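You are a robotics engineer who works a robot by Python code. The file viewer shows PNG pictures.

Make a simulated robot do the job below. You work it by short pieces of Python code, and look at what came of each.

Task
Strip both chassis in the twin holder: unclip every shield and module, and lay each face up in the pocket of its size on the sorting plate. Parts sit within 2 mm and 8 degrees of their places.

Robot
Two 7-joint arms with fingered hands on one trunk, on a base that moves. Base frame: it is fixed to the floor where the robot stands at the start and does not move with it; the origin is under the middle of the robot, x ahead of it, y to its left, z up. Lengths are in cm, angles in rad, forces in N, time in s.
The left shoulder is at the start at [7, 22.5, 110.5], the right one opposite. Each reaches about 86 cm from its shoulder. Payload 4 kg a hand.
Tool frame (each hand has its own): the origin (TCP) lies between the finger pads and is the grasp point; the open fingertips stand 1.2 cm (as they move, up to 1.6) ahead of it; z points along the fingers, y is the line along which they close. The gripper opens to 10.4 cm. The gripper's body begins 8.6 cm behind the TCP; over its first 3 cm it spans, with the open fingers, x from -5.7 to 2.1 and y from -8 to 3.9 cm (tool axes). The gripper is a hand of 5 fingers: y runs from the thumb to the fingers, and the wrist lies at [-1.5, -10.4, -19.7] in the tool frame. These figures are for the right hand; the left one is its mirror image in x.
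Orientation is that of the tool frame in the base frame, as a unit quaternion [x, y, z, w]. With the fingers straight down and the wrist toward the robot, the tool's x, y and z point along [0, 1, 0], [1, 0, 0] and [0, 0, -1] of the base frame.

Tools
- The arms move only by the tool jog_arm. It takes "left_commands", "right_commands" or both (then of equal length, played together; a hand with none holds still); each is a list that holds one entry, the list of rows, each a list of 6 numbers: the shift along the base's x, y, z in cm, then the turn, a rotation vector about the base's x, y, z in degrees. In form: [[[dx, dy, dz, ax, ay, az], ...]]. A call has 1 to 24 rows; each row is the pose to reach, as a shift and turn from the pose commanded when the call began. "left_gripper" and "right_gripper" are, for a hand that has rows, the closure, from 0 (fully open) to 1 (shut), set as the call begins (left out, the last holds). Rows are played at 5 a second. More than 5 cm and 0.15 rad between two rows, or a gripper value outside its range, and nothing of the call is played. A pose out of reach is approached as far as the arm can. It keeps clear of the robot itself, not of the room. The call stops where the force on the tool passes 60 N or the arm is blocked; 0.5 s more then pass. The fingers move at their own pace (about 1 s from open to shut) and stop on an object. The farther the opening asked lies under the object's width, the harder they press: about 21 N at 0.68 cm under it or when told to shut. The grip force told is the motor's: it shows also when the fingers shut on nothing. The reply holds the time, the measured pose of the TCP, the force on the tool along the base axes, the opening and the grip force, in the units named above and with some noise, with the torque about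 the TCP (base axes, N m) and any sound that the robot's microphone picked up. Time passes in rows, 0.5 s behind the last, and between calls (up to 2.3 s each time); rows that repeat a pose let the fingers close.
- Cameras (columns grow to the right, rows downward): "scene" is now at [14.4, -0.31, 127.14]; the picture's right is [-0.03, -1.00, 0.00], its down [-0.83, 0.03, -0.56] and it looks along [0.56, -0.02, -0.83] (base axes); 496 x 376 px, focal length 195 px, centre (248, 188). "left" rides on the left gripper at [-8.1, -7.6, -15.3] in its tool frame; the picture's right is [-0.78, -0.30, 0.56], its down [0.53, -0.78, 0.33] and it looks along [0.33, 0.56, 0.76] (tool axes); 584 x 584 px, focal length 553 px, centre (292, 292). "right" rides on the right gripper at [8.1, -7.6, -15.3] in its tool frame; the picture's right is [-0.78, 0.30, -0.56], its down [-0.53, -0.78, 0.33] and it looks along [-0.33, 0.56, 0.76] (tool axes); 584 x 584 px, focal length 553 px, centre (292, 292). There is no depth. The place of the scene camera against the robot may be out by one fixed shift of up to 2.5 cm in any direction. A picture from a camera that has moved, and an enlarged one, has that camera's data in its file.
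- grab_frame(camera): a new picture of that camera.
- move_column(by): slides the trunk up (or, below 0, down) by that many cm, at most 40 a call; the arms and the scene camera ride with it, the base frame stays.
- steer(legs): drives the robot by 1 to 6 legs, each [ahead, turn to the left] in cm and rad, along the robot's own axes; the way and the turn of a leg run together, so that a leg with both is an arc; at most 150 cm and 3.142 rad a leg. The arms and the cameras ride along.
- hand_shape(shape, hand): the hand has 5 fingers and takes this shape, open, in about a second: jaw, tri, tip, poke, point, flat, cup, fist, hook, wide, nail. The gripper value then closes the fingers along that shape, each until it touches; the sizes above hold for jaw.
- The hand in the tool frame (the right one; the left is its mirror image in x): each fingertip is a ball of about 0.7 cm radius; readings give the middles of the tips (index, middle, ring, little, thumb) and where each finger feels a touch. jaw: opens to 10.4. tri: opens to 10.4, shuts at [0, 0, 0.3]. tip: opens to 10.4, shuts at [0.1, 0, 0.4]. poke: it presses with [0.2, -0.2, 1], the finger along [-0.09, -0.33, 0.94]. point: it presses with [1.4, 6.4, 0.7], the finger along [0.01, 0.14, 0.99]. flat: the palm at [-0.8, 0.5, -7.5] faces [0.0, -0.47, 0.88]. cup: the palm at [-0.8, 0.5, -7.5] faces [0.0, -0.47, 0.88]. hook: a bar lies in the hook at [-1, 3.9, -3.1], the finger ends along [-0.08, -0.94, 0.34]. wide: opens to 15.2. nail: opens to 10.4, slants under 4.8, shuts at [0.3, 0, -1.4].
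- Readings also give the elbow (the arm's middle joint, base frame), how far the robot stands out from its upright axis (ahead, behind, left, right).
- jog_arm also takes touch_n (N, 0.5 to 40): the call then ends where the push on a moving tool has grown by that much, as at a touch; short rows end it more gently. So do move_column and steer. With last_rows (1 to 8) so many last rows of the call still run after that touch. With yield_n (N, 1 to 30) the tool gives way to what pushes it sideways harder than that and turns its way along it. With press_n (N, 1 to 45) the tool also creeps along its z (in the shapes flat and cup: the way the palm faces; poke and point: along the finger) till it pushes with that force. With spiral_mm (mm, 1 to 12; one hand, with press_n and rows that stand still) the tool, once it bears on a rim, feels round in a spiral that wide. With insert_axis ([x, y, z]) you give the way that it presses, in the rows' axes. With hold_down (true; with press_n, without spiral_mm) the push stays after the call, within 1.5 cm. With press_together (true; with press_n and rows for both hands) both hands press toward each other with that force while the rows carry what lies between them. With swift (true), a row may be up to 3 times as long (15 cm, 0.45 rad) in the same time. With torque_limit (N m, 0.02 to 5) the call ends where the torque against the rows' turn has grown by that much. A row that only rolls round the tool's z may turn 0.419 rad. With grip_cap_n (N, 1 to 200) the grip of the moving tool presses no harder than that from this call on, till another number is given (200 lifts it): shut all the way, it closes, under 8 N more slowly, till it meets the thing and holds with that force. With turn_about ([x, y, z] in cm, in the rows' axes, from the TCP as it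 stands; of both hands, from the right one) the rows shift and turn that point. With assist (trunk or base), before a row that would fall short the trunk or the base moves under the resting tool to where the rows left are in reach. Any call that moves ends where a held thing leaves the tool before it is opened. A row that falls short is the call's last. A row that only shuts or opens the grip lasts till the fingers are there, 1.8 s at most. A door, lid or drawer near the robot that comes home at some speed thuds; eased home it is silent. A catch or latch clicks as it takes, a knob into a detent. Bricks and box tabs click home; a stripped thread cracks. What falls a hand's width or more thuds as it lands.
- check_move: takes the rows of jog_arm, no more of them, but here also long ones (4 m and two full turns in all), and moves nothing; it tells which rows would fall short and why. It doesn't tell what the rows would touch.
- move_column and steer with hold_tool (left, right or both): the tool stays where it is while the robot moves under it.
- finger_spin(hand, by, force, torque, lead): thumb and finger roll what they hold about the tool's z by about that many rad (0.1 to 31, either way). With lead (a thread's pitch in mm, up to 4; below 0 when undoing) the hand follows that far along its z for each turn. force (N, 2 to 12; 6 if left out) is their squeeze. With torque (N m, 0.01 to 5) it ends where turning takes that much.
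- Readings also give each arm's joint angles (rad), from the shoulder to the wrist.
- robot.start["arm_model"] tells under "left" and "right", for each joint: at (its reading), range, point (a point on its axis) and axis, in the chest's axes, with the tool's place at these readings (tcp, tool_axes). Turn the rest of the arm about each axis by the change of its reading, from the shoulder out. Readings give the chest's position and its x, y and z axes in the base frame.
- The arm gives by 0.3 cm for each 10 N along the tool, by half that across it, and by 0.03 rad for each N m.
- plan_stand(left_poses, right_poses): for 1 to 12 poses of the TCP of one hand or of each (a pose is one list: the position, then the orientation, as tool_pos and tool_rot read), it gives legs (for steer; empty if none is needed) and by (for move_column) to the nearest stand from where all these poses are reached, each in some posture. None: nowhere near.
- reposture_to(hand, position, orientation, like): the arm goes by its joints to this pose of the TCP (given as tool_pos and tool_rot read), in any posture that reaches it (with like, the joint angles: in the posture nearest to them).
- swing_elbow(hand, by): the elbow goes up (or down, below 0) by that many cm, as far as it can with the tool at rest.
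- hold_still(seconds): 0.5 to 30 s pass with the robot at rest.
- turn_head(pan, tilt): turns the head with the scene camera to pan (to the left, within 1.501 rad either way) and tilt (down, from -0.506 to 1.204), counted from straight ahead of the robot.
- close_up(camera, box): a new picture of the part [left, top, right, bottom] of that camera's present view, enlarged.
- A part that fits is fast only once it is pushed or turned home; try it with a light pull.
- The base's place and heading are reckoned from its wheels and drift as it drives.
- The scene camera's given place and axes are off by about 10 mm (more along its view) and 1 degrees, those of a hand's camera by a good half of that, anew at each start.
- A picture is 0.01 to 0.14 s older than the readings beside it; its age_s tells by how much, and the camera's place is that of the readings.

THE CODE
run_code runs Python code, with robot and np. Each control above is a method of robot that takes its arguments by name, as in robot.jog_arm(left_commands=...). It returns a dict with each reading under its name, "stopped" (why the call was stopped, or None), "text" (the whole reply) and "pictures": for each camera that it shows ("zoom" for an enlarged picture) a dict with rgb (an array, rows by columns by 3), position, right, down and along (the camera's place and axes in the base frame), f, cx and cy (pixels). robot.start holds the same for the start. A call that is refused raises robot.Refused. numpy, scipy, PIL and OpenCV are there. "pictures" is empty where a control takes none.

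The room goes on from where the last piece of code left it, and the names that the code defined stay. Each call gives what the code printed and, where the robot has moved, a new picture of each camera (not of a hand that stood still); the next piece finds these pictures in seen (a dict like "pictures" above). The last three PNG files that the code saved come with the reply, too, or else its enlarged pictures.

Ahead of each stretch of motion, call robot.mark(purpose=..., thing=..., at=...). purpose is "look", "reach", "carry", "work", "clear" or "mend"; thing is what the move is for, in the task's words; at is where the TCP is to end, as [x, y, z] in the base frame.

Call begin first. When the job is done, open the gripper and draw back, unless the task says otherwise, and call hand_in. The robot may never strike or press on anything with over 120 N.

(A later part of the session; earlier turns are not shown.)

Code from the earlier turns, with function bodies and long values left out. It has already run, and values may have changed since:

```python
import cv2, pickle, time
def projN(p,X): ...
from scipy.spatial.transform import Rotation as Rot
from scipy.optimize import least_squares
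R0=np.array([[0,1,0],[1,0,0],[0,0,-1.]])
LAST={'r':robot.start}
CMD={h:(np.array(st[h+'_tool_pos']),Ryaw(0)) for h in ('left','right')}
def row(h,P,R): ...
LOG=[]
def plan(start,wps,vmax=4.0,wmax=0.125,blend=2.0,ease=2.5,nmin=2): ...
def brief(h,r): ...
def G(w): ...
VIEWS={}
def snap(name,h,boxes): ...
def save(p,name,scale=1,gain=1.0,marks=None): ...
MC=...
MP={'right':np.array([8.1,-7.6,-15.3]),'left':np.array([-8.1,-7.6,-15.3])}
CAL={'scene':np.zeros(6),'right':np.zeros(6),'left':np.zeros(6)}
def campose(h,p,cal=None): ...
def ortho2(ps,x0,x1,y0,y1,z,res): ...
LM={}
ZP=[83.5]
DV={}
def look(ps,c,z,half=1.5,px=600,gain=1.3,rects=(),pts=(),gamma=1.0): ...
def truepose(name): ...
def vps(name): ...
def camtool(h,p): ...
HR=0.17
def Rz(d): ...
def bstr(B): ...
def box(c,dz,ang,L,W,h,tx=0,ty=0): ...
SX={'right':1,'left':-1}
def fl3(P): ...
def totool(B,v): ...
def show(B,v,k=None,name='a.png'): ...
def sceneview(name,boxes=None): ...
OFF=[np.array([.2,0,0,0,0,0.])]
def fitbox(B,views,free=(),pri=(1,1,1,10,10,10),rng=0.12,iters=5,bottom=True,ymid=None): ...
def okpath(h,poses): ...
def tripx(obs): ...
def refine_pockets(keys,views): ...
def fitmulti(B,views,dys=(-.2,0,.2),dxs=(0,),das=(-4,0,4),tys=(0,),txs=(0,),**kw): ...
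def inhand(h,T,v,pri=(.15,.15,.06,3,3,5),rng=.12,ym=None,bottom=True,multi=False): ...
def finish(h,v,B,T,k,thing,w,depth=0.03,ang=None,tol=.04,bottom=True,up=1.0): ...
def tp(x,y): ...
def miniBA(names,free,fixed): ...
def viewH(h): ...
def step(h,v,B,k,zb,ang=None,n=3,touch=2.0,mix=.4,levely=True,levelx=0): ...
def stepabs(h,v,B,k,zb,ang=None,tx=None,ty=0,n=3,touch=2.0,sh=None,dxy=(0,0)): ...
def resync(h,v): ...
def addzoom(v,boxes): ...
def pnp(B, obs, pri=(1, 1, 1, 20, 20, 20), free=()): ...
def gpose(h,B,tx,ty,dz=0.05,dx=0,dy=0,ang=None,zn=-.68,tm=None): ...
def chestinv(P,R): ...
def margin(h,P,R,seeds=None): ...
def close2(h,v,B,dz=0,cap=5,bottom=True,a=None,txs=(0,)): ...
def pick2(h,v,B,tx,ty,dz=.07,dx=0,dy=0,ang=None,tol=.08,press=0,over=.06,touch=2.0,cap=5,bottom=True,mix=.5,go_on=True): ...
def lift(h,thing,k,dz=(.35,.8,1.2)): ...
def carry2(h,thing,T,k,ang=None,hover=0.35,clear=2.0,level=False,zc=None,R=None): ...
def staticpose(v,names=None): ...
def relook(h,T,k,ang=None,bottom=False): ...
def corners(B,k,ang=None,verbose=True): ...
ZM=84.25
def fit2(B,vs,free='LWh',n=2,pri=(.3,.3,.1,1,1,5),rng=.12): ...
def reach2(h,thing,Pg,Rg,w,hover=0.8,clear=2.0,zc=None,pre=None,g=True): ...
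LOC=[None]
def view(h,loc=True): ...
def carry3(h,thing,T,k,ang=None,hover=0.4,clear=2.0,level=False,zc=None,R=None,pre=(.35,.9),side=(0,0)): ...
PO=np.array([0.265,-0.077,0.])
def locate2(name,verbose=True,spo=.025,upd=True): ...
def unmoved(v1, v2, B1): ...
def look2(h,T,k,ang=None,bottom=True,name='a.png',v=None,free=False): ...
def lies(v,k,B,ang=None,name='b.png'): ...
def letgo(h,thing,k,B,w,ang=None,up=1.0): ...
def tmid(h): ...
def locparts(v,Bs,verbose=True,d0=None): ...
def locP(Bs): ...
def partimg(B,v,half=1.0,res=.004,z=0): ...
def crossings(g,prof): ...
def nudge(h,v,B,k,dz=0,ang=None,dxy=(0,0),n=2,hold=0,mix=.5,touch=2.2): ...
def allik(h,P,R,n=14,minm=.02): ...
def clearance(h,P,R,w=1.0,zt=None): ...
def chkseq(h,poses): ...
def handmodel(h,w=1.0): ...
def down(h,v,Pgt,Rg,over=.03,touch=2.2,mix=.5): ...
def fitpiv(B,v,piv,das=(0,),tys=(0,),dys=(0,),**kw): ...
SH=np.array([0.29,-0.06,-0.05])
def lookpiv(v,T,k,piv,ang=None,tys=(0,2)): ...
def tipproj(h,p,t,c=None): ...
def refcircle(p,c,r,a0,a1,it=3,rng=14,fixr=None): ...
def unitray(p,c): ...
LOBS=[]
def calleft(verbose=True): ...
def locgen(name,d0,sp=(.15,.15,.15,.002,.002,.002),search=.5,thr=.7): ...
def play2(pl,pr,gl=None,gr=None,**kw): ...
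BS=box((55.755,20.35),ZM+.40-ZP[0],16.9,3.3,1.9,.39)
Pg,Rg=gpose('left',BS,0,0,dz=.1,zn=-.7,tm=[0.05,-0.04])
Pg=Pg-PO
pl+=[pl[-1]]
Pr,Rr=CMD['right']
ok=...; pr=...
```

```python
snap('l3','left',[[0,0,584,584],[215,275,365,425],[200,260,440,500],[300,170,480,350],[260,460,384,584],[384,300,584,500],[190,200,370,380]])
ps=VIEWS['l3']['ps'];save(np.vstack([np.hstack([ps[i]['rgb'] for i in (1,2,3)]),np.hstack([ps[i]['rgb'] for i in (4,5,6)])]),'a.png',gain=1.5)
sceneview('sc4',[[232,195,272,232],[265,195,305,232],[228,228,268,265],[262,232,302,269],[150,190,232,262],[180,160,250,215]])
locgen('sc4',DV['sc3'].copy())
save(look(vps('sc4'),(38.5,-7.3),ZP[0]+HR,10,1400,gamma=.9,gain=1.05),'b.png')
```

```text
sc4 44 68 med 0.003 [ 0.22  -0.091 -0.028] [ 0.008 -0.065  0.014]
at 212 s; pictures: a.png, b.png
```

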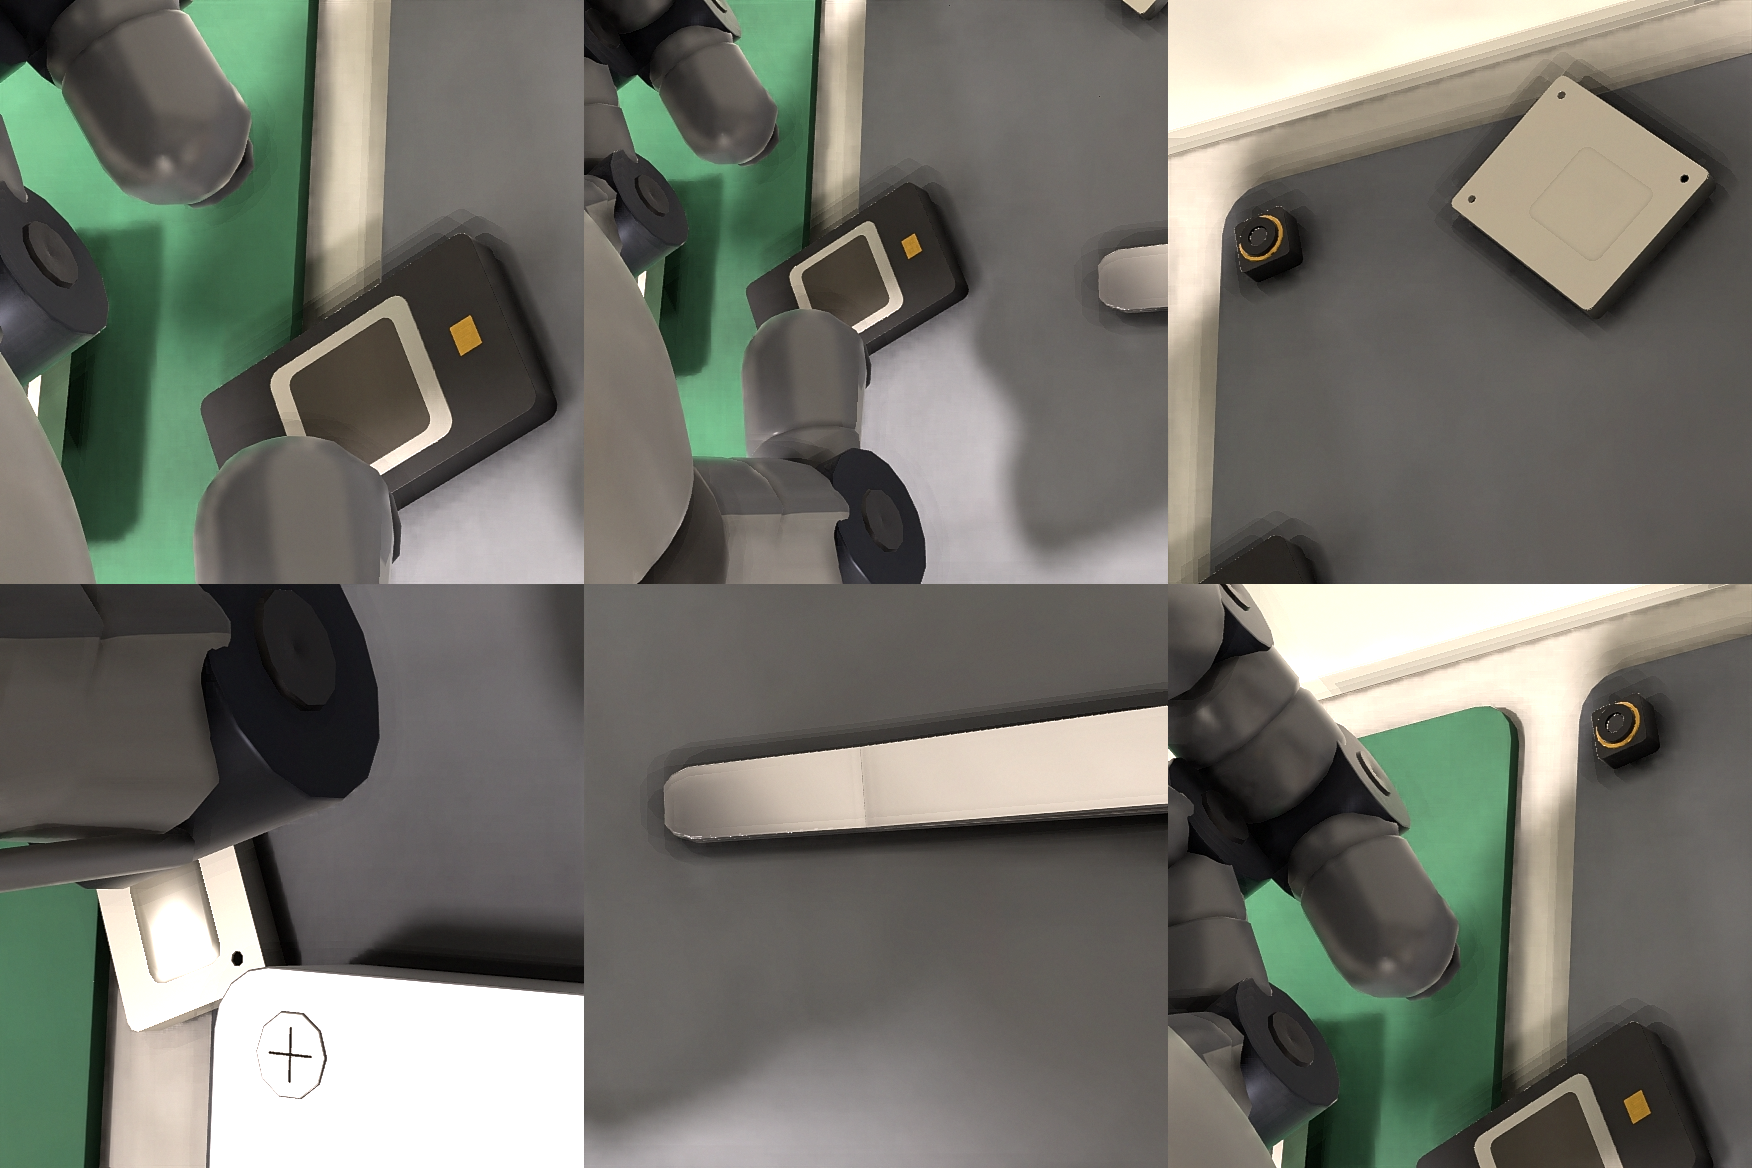

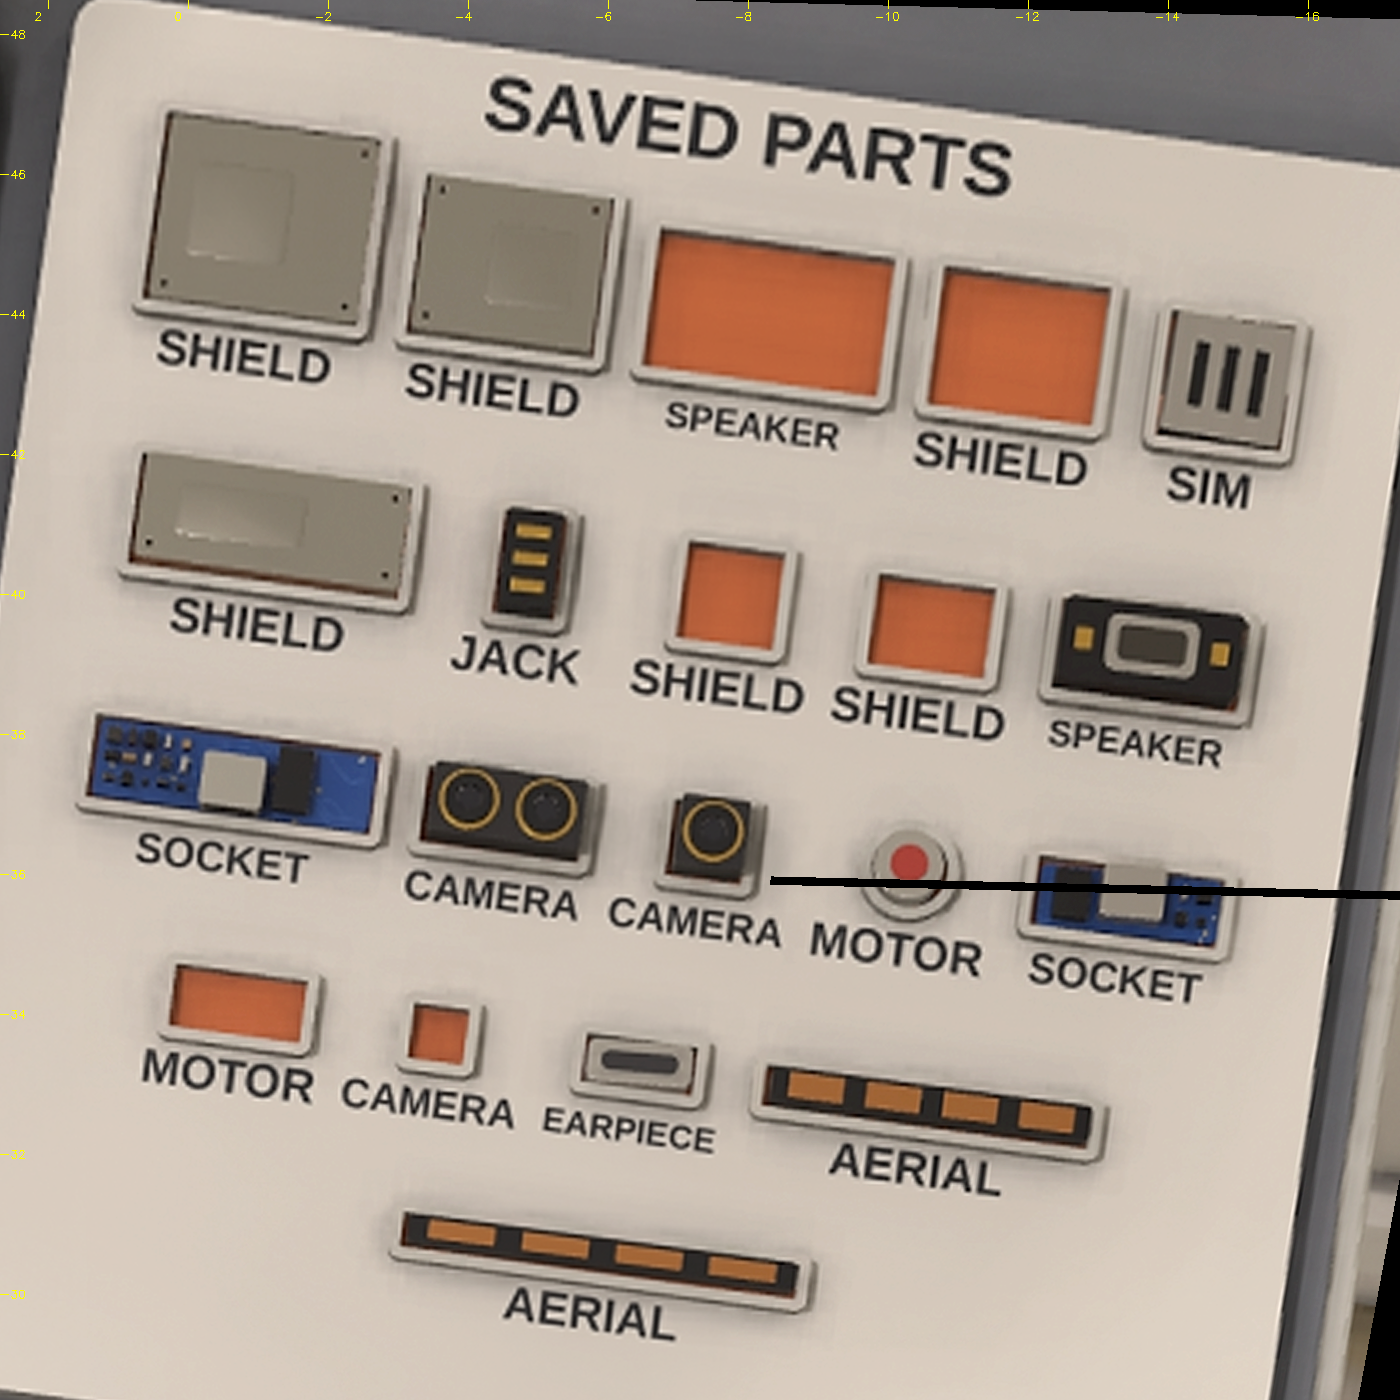

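```python
ps=VIEWS['l3']['ps'];t=np.array(VIEWS['l3']['r']['left_fingertips'])
im1=ps[1]['rgb'].copy();im2=ps[2]['rgb'].copy()
for nm,p,im,tt,c,r,a0,a1 in (('idx',ps[1],im1,t[0],(170,122),82,-30,150),('th',ps[2],im2,t[4],(222,371),62,185,345)):
    c,r=refcircle(p,c,r,a0,a1,rng=10);uv,sc=tipproj('left',p,tt);print(nm,c,r,'r cm',r/sc,'pred',uv,'err cm',(c-uv)/sc)
    cv2.circle(im,tuple((c*16).astype(int)),int(r*16),(255,0,0),1,cv2.LINE_AA,4);cv2.circle(im,tuple((uv*16).astype(int)),int(.7*sc*16),(0,255,0),1,cv2.LINE_AA,4)
    globals()['c_'+nm]=(unitray(p,c),tt)
save(np.hstack([im1,im2]),'a.png',gain=1.4,scale=1.5)
DV['l3']=np.r_[PO,0,0,0]
save(np.vstack([np.hstack([look(vps(v),c,z,3.6,800,gamma=.6,gain=1.1) for v in ('sc4','l3')]) for c,z in (((59,17.5),ZM+.27),((52.5,19),ZP[0]+.55))]),'b.png')
print([ (k,L['X'].round(2).tolist()) for k,L in LM.items() if L['X'][0]>47.5])
```

```text
idx [171.294 129.476] 77.03861097655368 r cm 0.6754300810329512 pred [173.432 125.914] err cm [-0.019  0.031]
th [221.667 371.401] 63.24038393919837 r cm 0.7986638814373173 pred [231.661 378.521] err cm [-0.126 -0.09 ]
[('sim', [52.3, -4.46, 84.49]), ('cam10', [49.14, -9.38, 84.71]), ('jack', [54.78, -16.38, 84.69]), ('spk3', [55.69, 20.41, 84.64]), ('cam1', [60.7, 18.97, 84.57]), ('aer6a', [54.14, 2.95, 84.53]), ('aer6b', [55.25, 4.99, 84.52]), ('mot5', [52.93, 10.55, 84.77]), ('scr1', [50.9, 20.1, 84.0]), ('scr2', [48.61, 3.67, 84.0]), ('sh9a', [50.66, -4.72, 84.51]), ('sh9b', [48.46, -6.09, 84.51]), ('sh9c', [49.71, -7.92, 84.49]), ('sh7a', [57.11, 2.48, 84.5]), ('sh7b', [56.69, 0.69, 84.49]), ('sh7c', [54.46, 1.29, 84.5]), ('sh12a', [48.08, -17.21, 84.56]), ('sh2a', [60.18, 16.32, 84.5]), ('sh2b', [61.01, 15.17, 84.51]), ('h29', [47.67, 15.15, 85.6]), ('h46', [47.82, 17.32, 85.73])]
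at 212 s; pictures: a.png, b.png
```

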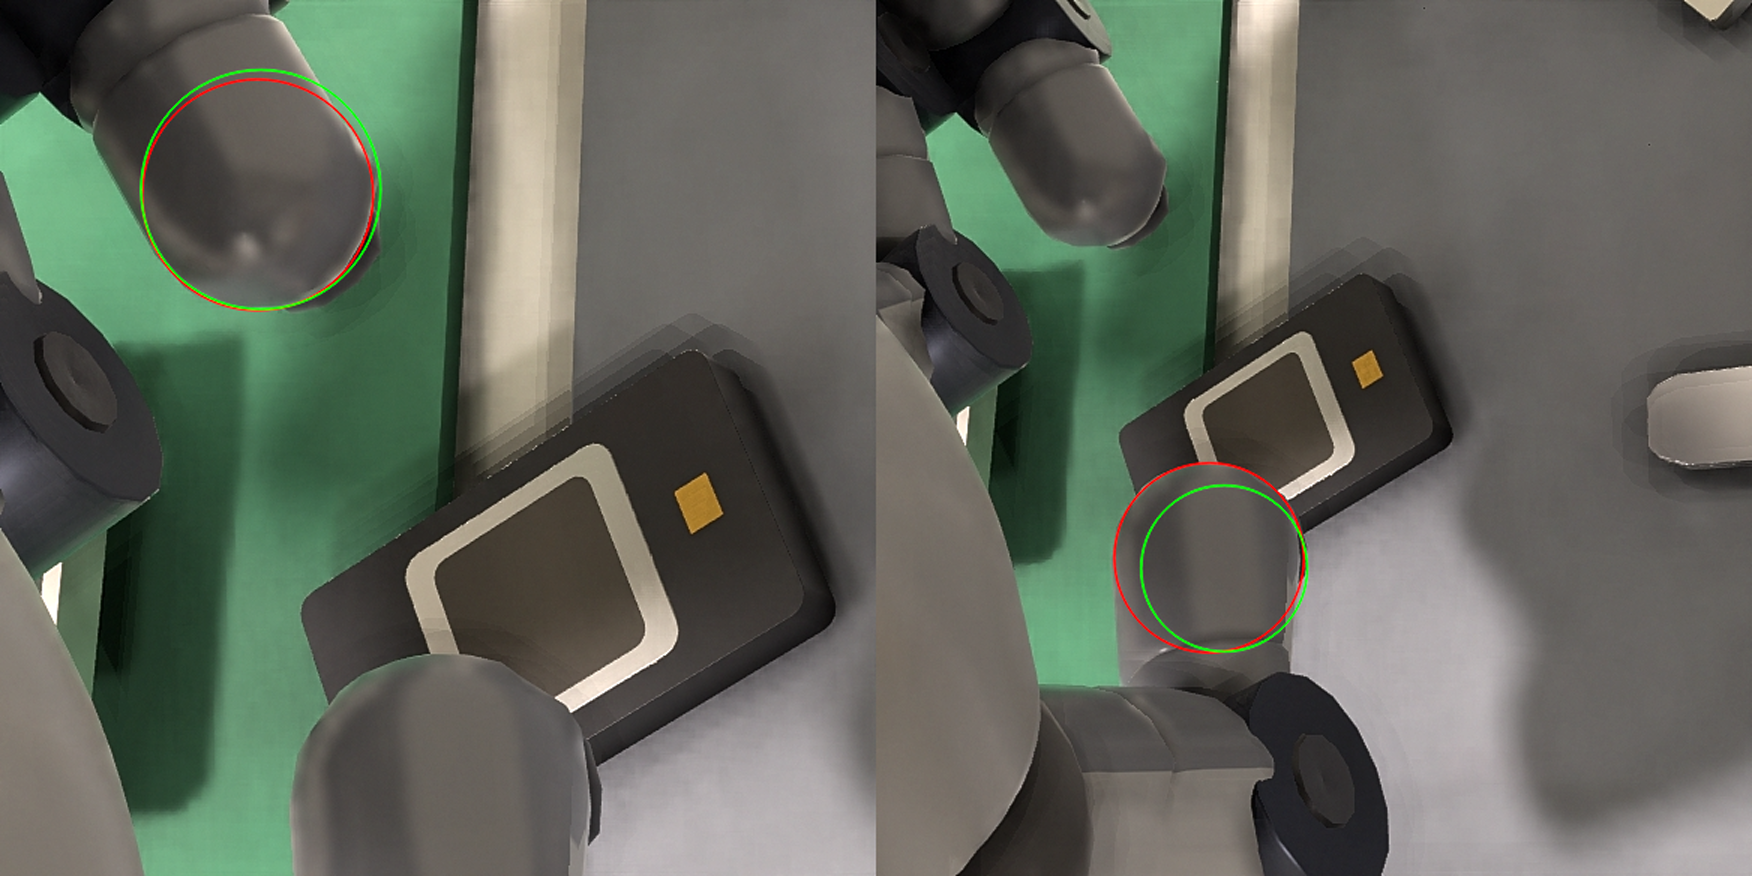

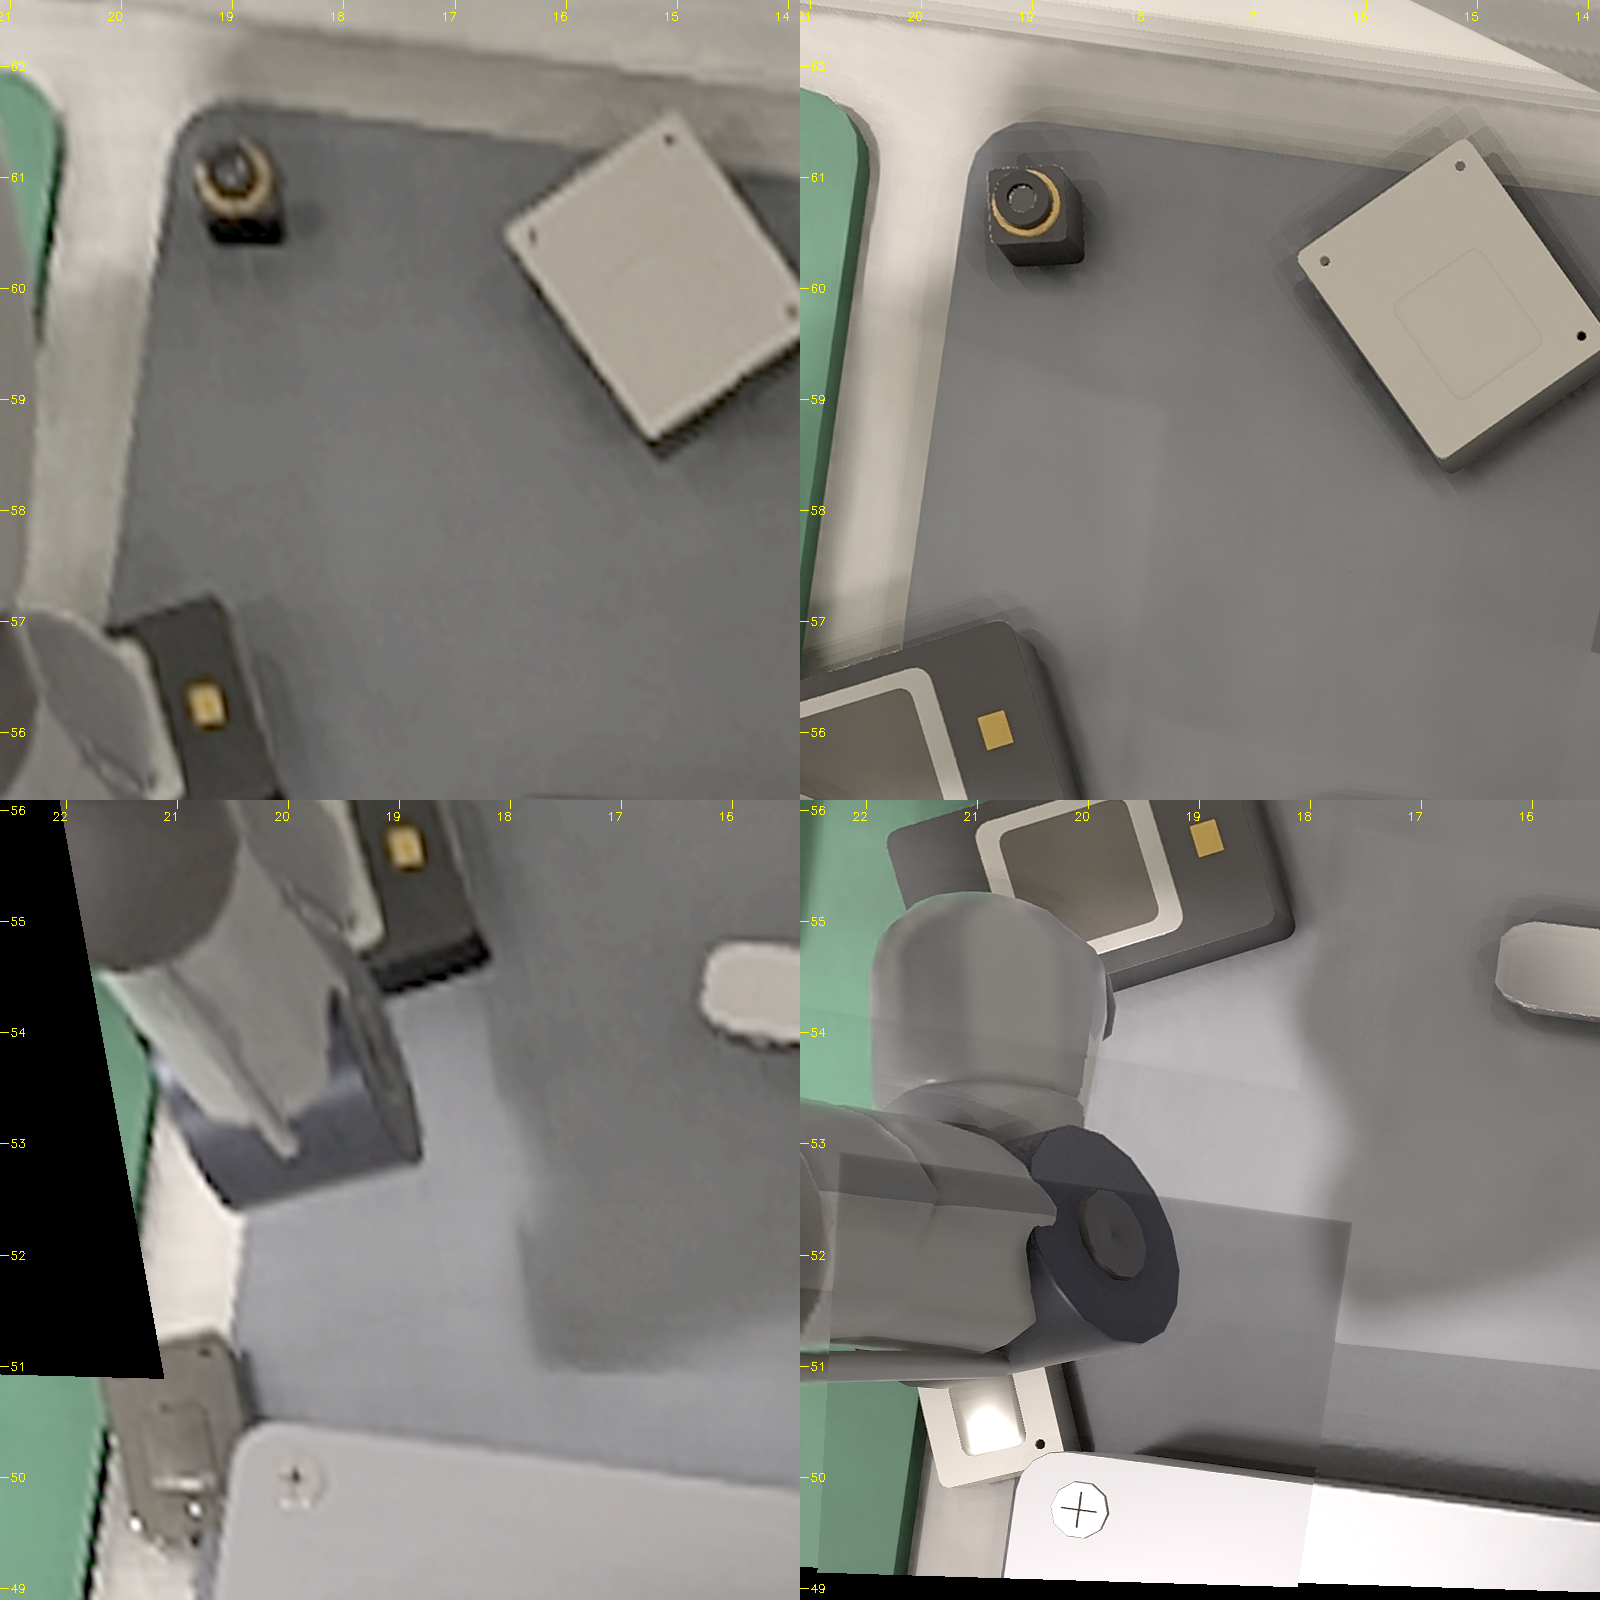

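```python
def blob(v,c,z,half=.14,kind='dark',it=3):
    c=np.array(c,float)
    for _ in range(it):
        res=.005;im=ortho2(vps(v),c[0]-half,c[0]+half,c[1]-half,c[1]+half,z,res).astype(float)
        g={'dark':-im.mean(2),'gold':im[...,0]-im[...,2],'red':im[...,0]-im[...,1]}[kind];g=cv2.GaussianBlur(g,(0,0),2)
        bg=np.median(np.r_[g[0],g[-1],g[:,0],g[:,-1]]);w=np.clip(g-bg-.4*(g.max()-bg),0,None);w=np.minimum(w,.3*(g.max()-bg));ii,jj=np.indices(w.shape)
        c=np.array([c[0]+half-((ii*w).sum()/w.sum()+.5)*res,c[1]+half-((jj*w).sum()/w.sum()+.5)*res])
    return c
FE=[('c1',(60.47,16.31),(60.25,16.37),84.50,'dark',.13),('c2',(61.34,15.08),(61.1,15.15),84.50,'dark',.13),('c3',(59.78,13.98),(59.57,14.06),84.50,'dark',.13),('pad',(56.12,19.16),(55.92,19.22),84.65,'gold',.3),('scr',(50.0,19.93),(49.7,20.07),85.27,'dark',.22)]
PTS={};OBS={}
for nm,a,b,z,kind,hf in FE:
    A=[blob(v,a,z,hf,kind) for v in ('sc3','sc4')];Bb=blob('l3',b,z,hf,kind);print(nm,A,Bb,np.mean(A,0)-Bb)
    PTS[nm]=np.r_[np.mean(A,0),z];p=vps('l3')[0];OBS[nm]=np.array([p['right'],p['down'],p['along']])@(np.r_[Bb,z]-p['position'])
def pnpview(v,OBS,PTS,d0,sp,sg=.025):
    o0,R0_=campose(VIEWS[v]['h'],VIEWS[v]['ps'][0]);ns=list(OBS);X=np.array([PTS[n] for n in ns]);od=np.array([OBS[n] for n in ns])
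    def res(x):
        D=(X-o0-x[:3])@(Rot.from_rotvec(x[3:6]).as_matrix()@R0_);return D[:,:2]-od[:,:2]/od[:,2:]*D[:,2:]
    s=least_squares(lambda x:np.r_[res(x).ravel()/sg,(x-d0)/np.array(sp)],d0);DV[v]=s.x
    print(v,s.x[:3],np.degrees(s.x[3:]),'res',res(s.x).round(3).tolist(),'sd',np.sqrt(np.diag(np.linalg.inv(s.jac.T@s.jac))).round(3))
pnpview('l3',OBS,PTS,np.r_[PO,0,0,0],(.3,.3,.3,.008,.008,.008))
P,R=truepose('l3');print(P,P-CMD['left'][0],np.degrees(Rot.from_matrix(R@CMD['left'][1].T).as_rotvec()))
for v in ('v126','v121','v117','v113','v110'):
    V=VIEWS[v];t=np.array(V['r']['right_fingertips']);p=V['ps'][2];uv,sc=tipproj('right',p,t[4]);c,r=refcircle(p,uv+[4,-4],.8*sc,195,355,rng=10);print(v,V['r']['right_gripper_width'],'thumb err',(c-uv)/sc,r/sc)
```

```text
c1 [array([60.472, 16.303]), array([60.488, 16.311])] [60.26  16.382] [ 0.22  -0.075]
c2 [array([61.336, 15.085]), array([61.357, 15.082])] [61.118 15.163] [ 0.229 -0.08 ]
c3 [array([59.785, 13.975]), array([59.808, 13.975])] [59.587 14.07 ] [ 0.21  -0.095]
pad [array([56.142, 19.186]), array([56.155, 19.19 ])] [55.982 19.271] [ 0.167 -0.083]
scr [array([50.032, 19.927]), array([50.007, 19.939])] [49.739 19.969] [ 0.28  -0.036]
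l3 [ 0.427 -0.019 -0.029] [-0.248 -0.125 -0.326] res [[-0.009, -0.003], [-0.008, -0.014], [0.02, -0.011], [0.012, 0.058], [-0.016, -0.03]] sd [0.124 0.123 0.075 0.007 0.006 0.004]
[55.808 20.136 85.817] [ 0.265 -0.255 -0.043] [-0.291  0.078 -0.265]
v126 0.76 thumb err [-0.07   0.122] 0.8358908603618017
v121 0.05 thumb err [ 0.058 -0.008] 0.8212934369824212
v117 2.27 thumb err [0.102 0.063] 0.9650548953495932
v113 1.59 thumb err [0.082 0.038] 0.8251022680327617
v110 2.46 thumb err [0.015 0.065] 0.8306251989081892
at 212 s; pictures: none, as the robot has not moved
```

```python
ws=[(abs(V['r']['right_gripper_width']-2.59),k,V['r']['right_gripper_width'],V['r']['right_gripper_force']) for k,V in VIEWS.items() if V['h']=='right' and 'r' in V and k.startswith('v')]
print(sorted(ws)[:8])
def tipimg(v,i,half=1.2,px=420,mirror=False):
    V=VIEWS[v];h=V['h'];t=np.array(V['r'][h+'_fingertips'])[i];m=np.array([SX[h],1,1.])
    al=(t*m-np.array([8.1,-7.6,-15.3]));al/=np.linalg.norm(al);rt=np.array([-.78,.3,-.56]);rt-=al*(rt@al);rt/=np.linalg.norm(rt);dn=np.cross(al,rt)
    g=np.linspace(-half,half,px);X=t+(g[None,:,None]*rt+g[:,None,None]*dn)*m;out=None
    for p in sorted(V['ps'],key=lambda p:p['f']):
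        uv=projN(camtool(h,p),X).astype(np.float32);ok=(uv.min(-1)>1)&(uv.max(-1)<583);im=cv2.remap(p['rgb'],uv[...,0]-.5,uv[...,1]-.5,cv2.INTER_CUBIC)
        out=im if out is None else np.where(ok[...,None],im,out)
    out=(255*(out/255.)**.6).astype(np.uint8).copy();cv2.circle(out,(px//2,px//2),int(.7/half*px/2),(255,0,0),1,cv2.LINE_AA);cv2.drawMarker(out,(px//2,px//2),(255,0,0),0,10,1);return out
vs=['l3']+[w[1] for w in sorted(ws) if w[3]<1][:3]
save(np.vstack([np.hstack([tipimg(v,i) for v in vs]) for i in (0,4)]),'a.png')
for v in vs:print(v,VIEWS[v]['r'][VIEWS[v]['h']+'_fingertips'][0::4])
```

```text
[(0.020000000000000018, 'v93', 2.61, 0.0), (0.11999999999999966, 'v111', 2.47, 0.1), (0.1299999999999999, 'v110', 2.46, 0.0), (0.25, 'v87', 2.84, 0.0), (0.29000000000000004, 'v86', 2.88, 0.0), (0.31999999999999984, 'v117', 2.27, 0.1), (0.5099999999999998, 'v89', 2.08, 4.4), (0.5099999999999998, 'v90', 2.08, 5.0)]
l3 [[-0.25, 2.04, -1.4], [-0.22, -2.04, -1.42]]
v93 [[0.26, 1.95, -1.38], [0.14, -2.13, -1.51]]
v111 [[0.26, 2.03, -1.33], [0.33, -2.04, -1.52]]
v110 [[0.26, 2.03, -1.33], [0.33, -2.04, -1.52]]
at 212 s; pictures: a.png
```

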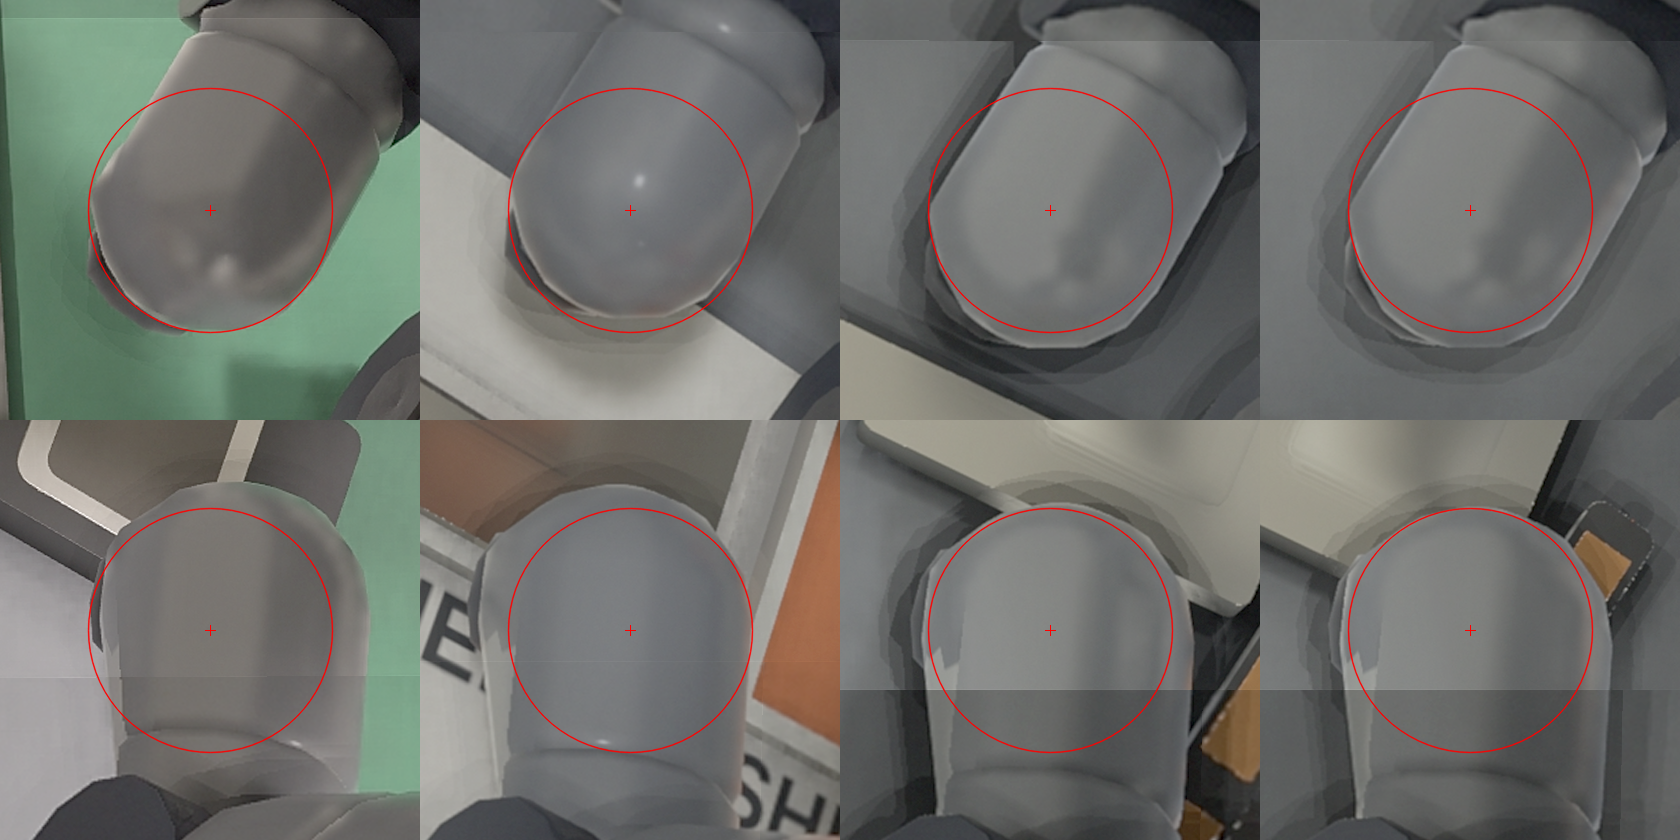

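```python
LOBS+=[(c_idx[0],c_idx[1],.06),(c_th[0],c_th[1],.1)]
A=blob('sc3',(55.37,21.55),84.65,.3,'gold');PTS['pad2']=np.r_[A,84.65];print(A)
p=vps('l1')[0];O1={}
for nm,b,z,hf,kind in (('pad',(55.75,19.52),84.65,.3,'gold'),('pad2',(55.02,21.9),84.65,.3,'gold')):
    Bb=blob('l1',b,z,hf,kind);print(nm,Bb);O1[nm]=np.array([p['right'],p['down'],p['along']])@(np.r_[Bb,z]-p['position'])
LV={'l1':[(O1[n],PTS[n],.03) for n in O1],'l3':[(OBS[n],PTS[n],.025) for n in OBS]}
def calL(sd=.06,verbose=True):
    c0=np.array([0,0,0,0,0,0.]);vs=list(LV)
    def f(x):
        c=x[:6];e=[]
        for d,t,sg in LOBS:
            D=(MC['left']@Rot.from_rotvec(c[3:]).as_matrix()).T@(t-MP['left']-MC['left']@c[:3]);e+=list((D[:2]-d[:2]/d[2]*D[2])/sg)
        for i,v in enumerate(vs):
            d=x[9+6*i:15+6*i];o,R=campose('left',VIEWS[v]['ps'][0],{'left':c});o=o+PO+x[6:9]+d[:3];R=Rot.from_rotvec(d[3:]).as_matrix()@R
            od=np.array([a[0] for a in LV[v]]);X=np.array([a[1] for a in LV[v]]);sg=np.array([a[2] for a in LV[v]]);D=(X-o)@R
            e+=list(((D[:,:2]-od[:,:2]/od[:,2:]*D[:,2:])/sg[:,None]).ravel())+list(d/np.r_[sd,sd,sd*.7,.0012,.0012,.002])
        return np.r_[e,c/np.r_[.5,.5,.5,.008,.008,.008],x[6:9]/np.r_[.08,.08,.05]]
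    s=least_squares(f,np.r_[CAL['left'],np.zeros(3+6*len(vs))],loss='soft_l1',f_scale=2);CAL['left']=s.x[:6].copy();OFF[0][:]=np.r_[PO+s.x[6:9],0,0,0]
    for i,v in enumerate(vs):DV[v]=OFF[0]+s.x[9+6*i:15+6*i]
    print('cal',s.x[:3],np.degrees(s.x[3:6]),'bias',s.x[6:9],'sd',np.sqrt(np.diag(np.linalg.inv(s.jac.T@s.jac)))[:9].round(3),'tip res',s.fun[:2*len(LOBS)].round(1))
    if verbose:
        for v in vs:print(' ',v,(DV[v]-OFF[0])[:3],np.degrees(DV[v][3:]))
calL()
P,R=truepose('l3');print(P,P-CMD['left'][0],np.degrees(Rot.from_matrix(R@CMD['left'][1].T).as_rotvec()))
B=fitbox(BS,['l3','sc3'],pri=(.3,.3,.1,2,2,4),rng=.08,free='LWh');print(bstr(B))
B=fitbox(BS,['l3'],pri=(.3,.3,.02,2,2,4),rng=.08,free='h');print(bstr(B));show(B,'l3')
```

```text
[55.416 21.554]
pad [55.752 19.524]
pad2 [55.021 21.883]
cal [-0.207  0.917 -0.194] [0.251 0.328 0.26 ] bias [ 0.134 -0.063  0.006] sd [0.078 0.089 0.091 0.004 0.003 0.003 0.07  0.061 0.046] tip res [ 0.3  0.7 -0.1  0.1 -1.7  0.2  0.4  0.1  0.3 -0.8  1.3  0.8]
  l1 [ 0.012 -0.02   0.001] [-0.021 -0.013 -0.012]
  l3 [ 0.05  -0.013  0.004] [-0.004 -0.006 -0.124]
[55.764 20.087 85.885] [ 0.221 -0.304  0.025] [-0.048  0.197 -0.062]
c [55.922 20.421 84.456] (top-plate -0.264) ang 18.29 tilt [-1.7  2.3] L 3.334 W 1.936 h 0.366 q 0.97 n 384 sdz 0.012
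c [55.754 20.279 84.663] (top-plate -0.057) ang 16.56 tilt [10.6 -0.8] L 3.300 W 1.900 h 0.192 q 0.78 n 182 sdz 0.019
at 212 s; pictures: a.png
```

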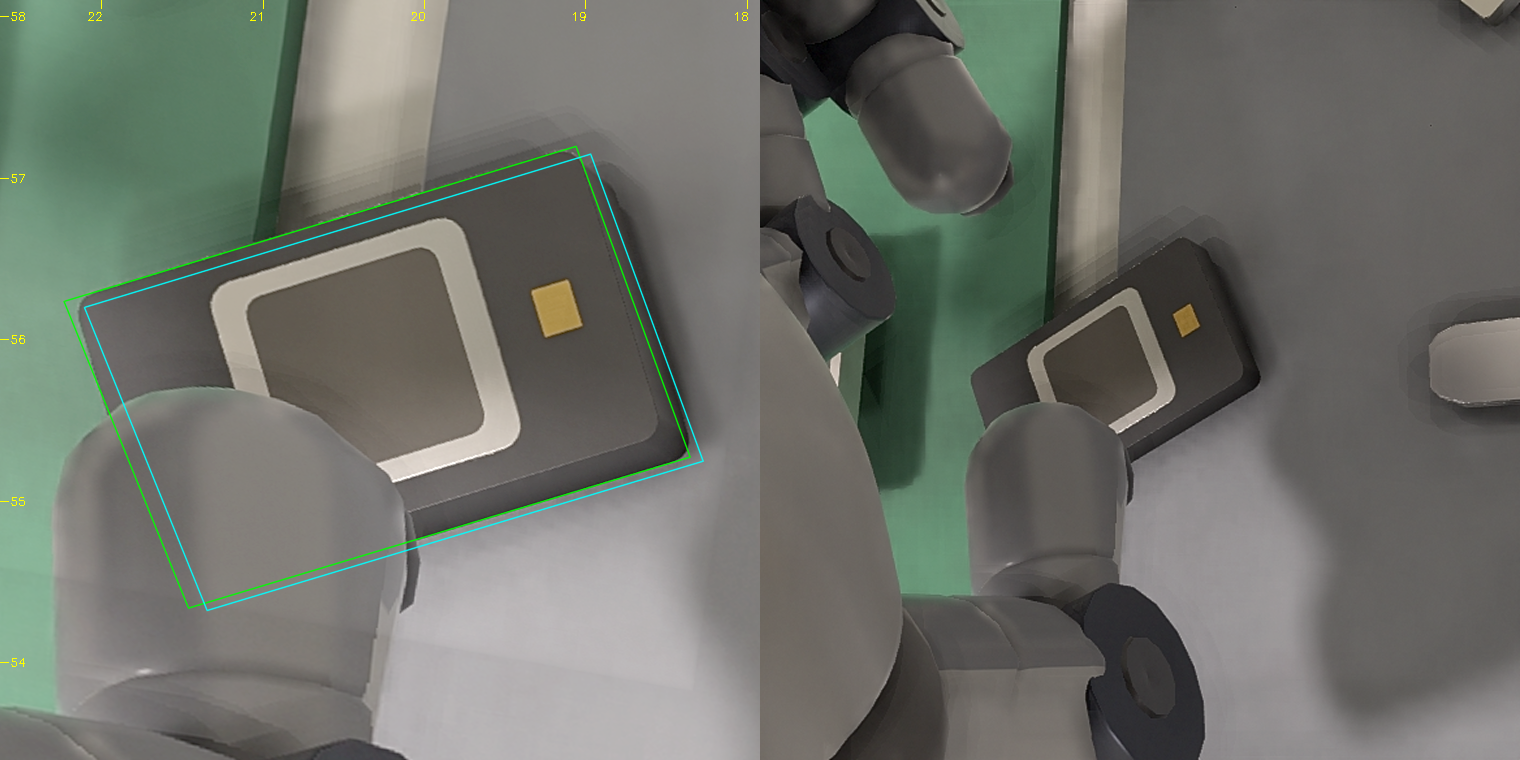

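```python
def rayv(v,xy,z):o=vps(v)[0]['position'];d=np.r_[xy,z]-o;return o,d/np.linalg.norm(d)
obs=[(v,blob(v,(56.14,19.19),84.65,.3,'gold'),84.65) for v in ('sc3','sc4','l1','l3')];print(obs,tripx(obs))
obs=[(v,blob(v,(55.42,21.55),84.65,.3,'gold'),84.65) for v in ('sc3','l1')];print(obs,tripx(obs))
B=box((55.81,20.39),84.60-ZP[0],17,3.3,1.9,.35)
g,im=partimg(B,'l1',1.8,.005);g,im3=partimg(B,'l3',1.8,.005);save(np.hstack([im,im3]),'a.png',gain=1.4)
for I in (im,im3):
    a=I.astype(float).mean(2);n=len(g)//2
    print('x',crossings(g,a[n-20:n+20].mean(0)),'y',crossings(g,a[::-1,n-20:n+20].mean(1)),'gold',crossings(g,(I[n-8:n+8,:,0].astype(float)-I[n-8:n+8,:,2]).mean(0)))
```

```text
[('sc3', array([56.142, 19.186]), 84.65), ('sc4', array([56.155, 19.19 ]), 84.65), ('l1', array([56.142, 19.194]), 84.65), ('l3', array([56.203, 19.192]), 84.65)] (array([56.17 , 19.196, 84.632]), [np.float64(0.01195267839307046), np.float64(0.0019772010087978236), np.float64(0.02430705504329579), np.float64(0.03670969485082562)])
[('sc3', array([55.416, 21.554]), 84.65), ('l1', array([55.419, 21.552]), 84.65)] (array([55.419, 21.554, 84.647]), [np.float64(0.001242112422432937), np.float64(0.0012421124224395491)])
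x [-1.349 -1.109 -0.817 -0.615  0.63   0.828  1.12   1.358] y [-1.498 -0.767 -0.622  0.589  0.729  0.923] gold [-1.351 -1.105  1.118  1.363]
x [-1.745 -1.096 -0.576  0.622  0.826  1.121  1.361] y [-1.299 -0.689 -0.544  0.67   0.8  ] gold [1.118 1.363]
at 212 s; pictures: a.png
```

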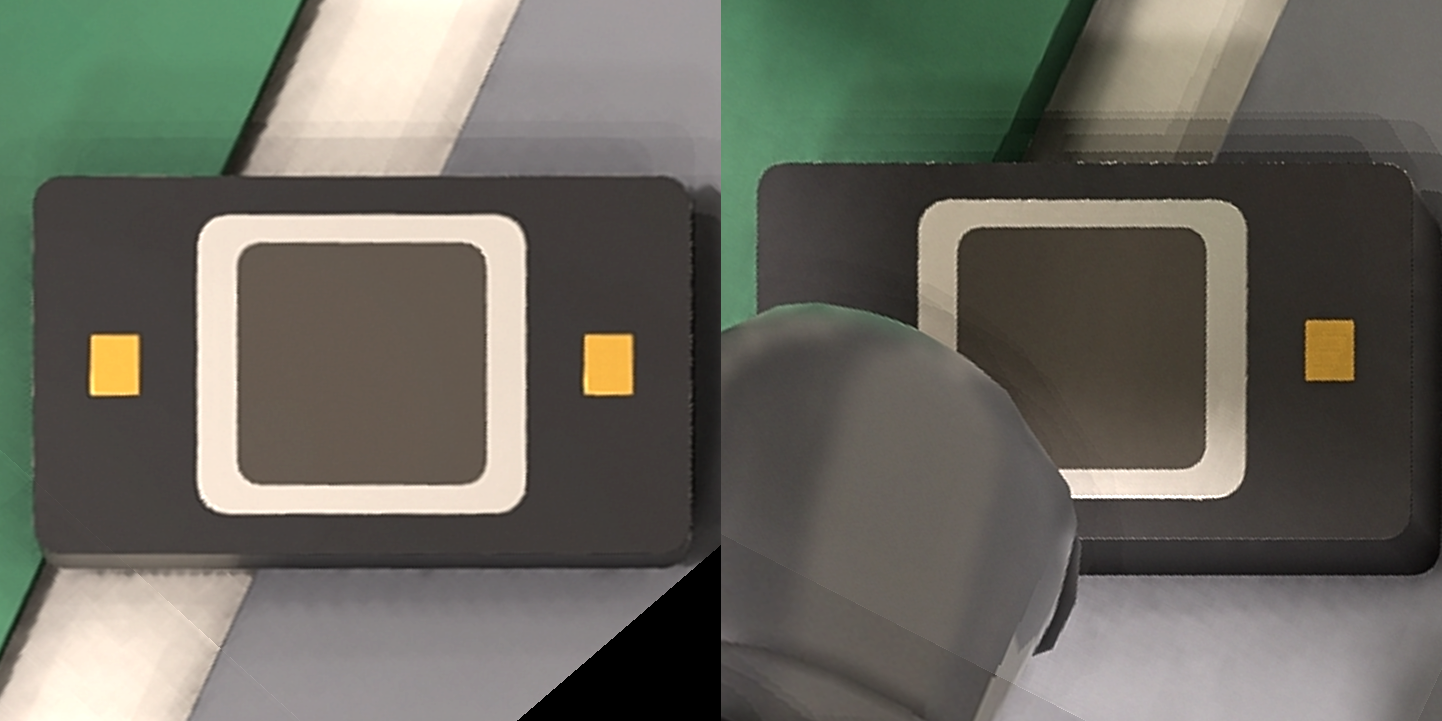

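```python
h='left'
BS=box((55.80,20.38),84.63-ZP[0],17,3.3,1.9,.38);BS['feat']=[(0,0,1.65,1.5,0),(0,0,1.25,1.215,0),(1.24,0,.245,.3,0),(-1.24,0,.245,.3,0)];BS['nobox']=True
B=fitbox(BS,['l3'],pri=(.3,.3,.02,1,1,4),rng=.06);print(bstr(B));BS=B
SH[:]=[.28,-.24,.0];LOC[0]=locP([BS])
Pg,Rg=gpose(h,BS,0,0,dz=.1,zn=-.7,tm=[0.05,-0.04]);print(Pg)
v,r=down(h,'l3',Pg,Rg,over=0)
B=fitbox(BS,[v],pri=(.3,.3,.02,1,1,4),rng=.06);print(bstr(B));print(totool(B,v)['c']);show(B,v)
```

```text
c [55.858 20.392 84.625] (top-plate -0.095) ang 16.53 tilt [-0.6 -0.3] L 3.300 W 1.900 h 0.380 q 0.98 n 164 sdz 0.019
[55.908 20.353 83.645]
t 214.6 stop None P [55.55 20.59 83.67] cmd-err [-0.108 -0.035  0.037] rot-err [ 0.07  0.09 -0.01] F [-0.7, -0.3, 0.4] w 2.59 gf 0.1 tips [-0.25, 2.04, -1.4] [-0.22, -2.04, -1.42] q [0.738, 0.719, -1.066, 1.815, 0.363, -1.389, 1.258]
   | left joints allow a turn about the tool's z of: [3.84, -1.92]
v127 P [56.02  20.458 83.674] vs cmd [ 0.362 -0.167  0.041] dv [ 0.36  -0.249 -0.033] [(0.79, array([-0.   ,  0.   , -0.001]))]
vs goal [0.112 0.105 0.029]
c [55.87  20.404 84.605] (top-plate -0.115) ang 16.76 tilt [-1.  -1.2] L 3.300 W 1.900 h 0.380 q 0.89 n 220 sdz 0.019
[-0.009 -0.163 -0.931]
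at 215 s; pictures: scene, left, a.png
```

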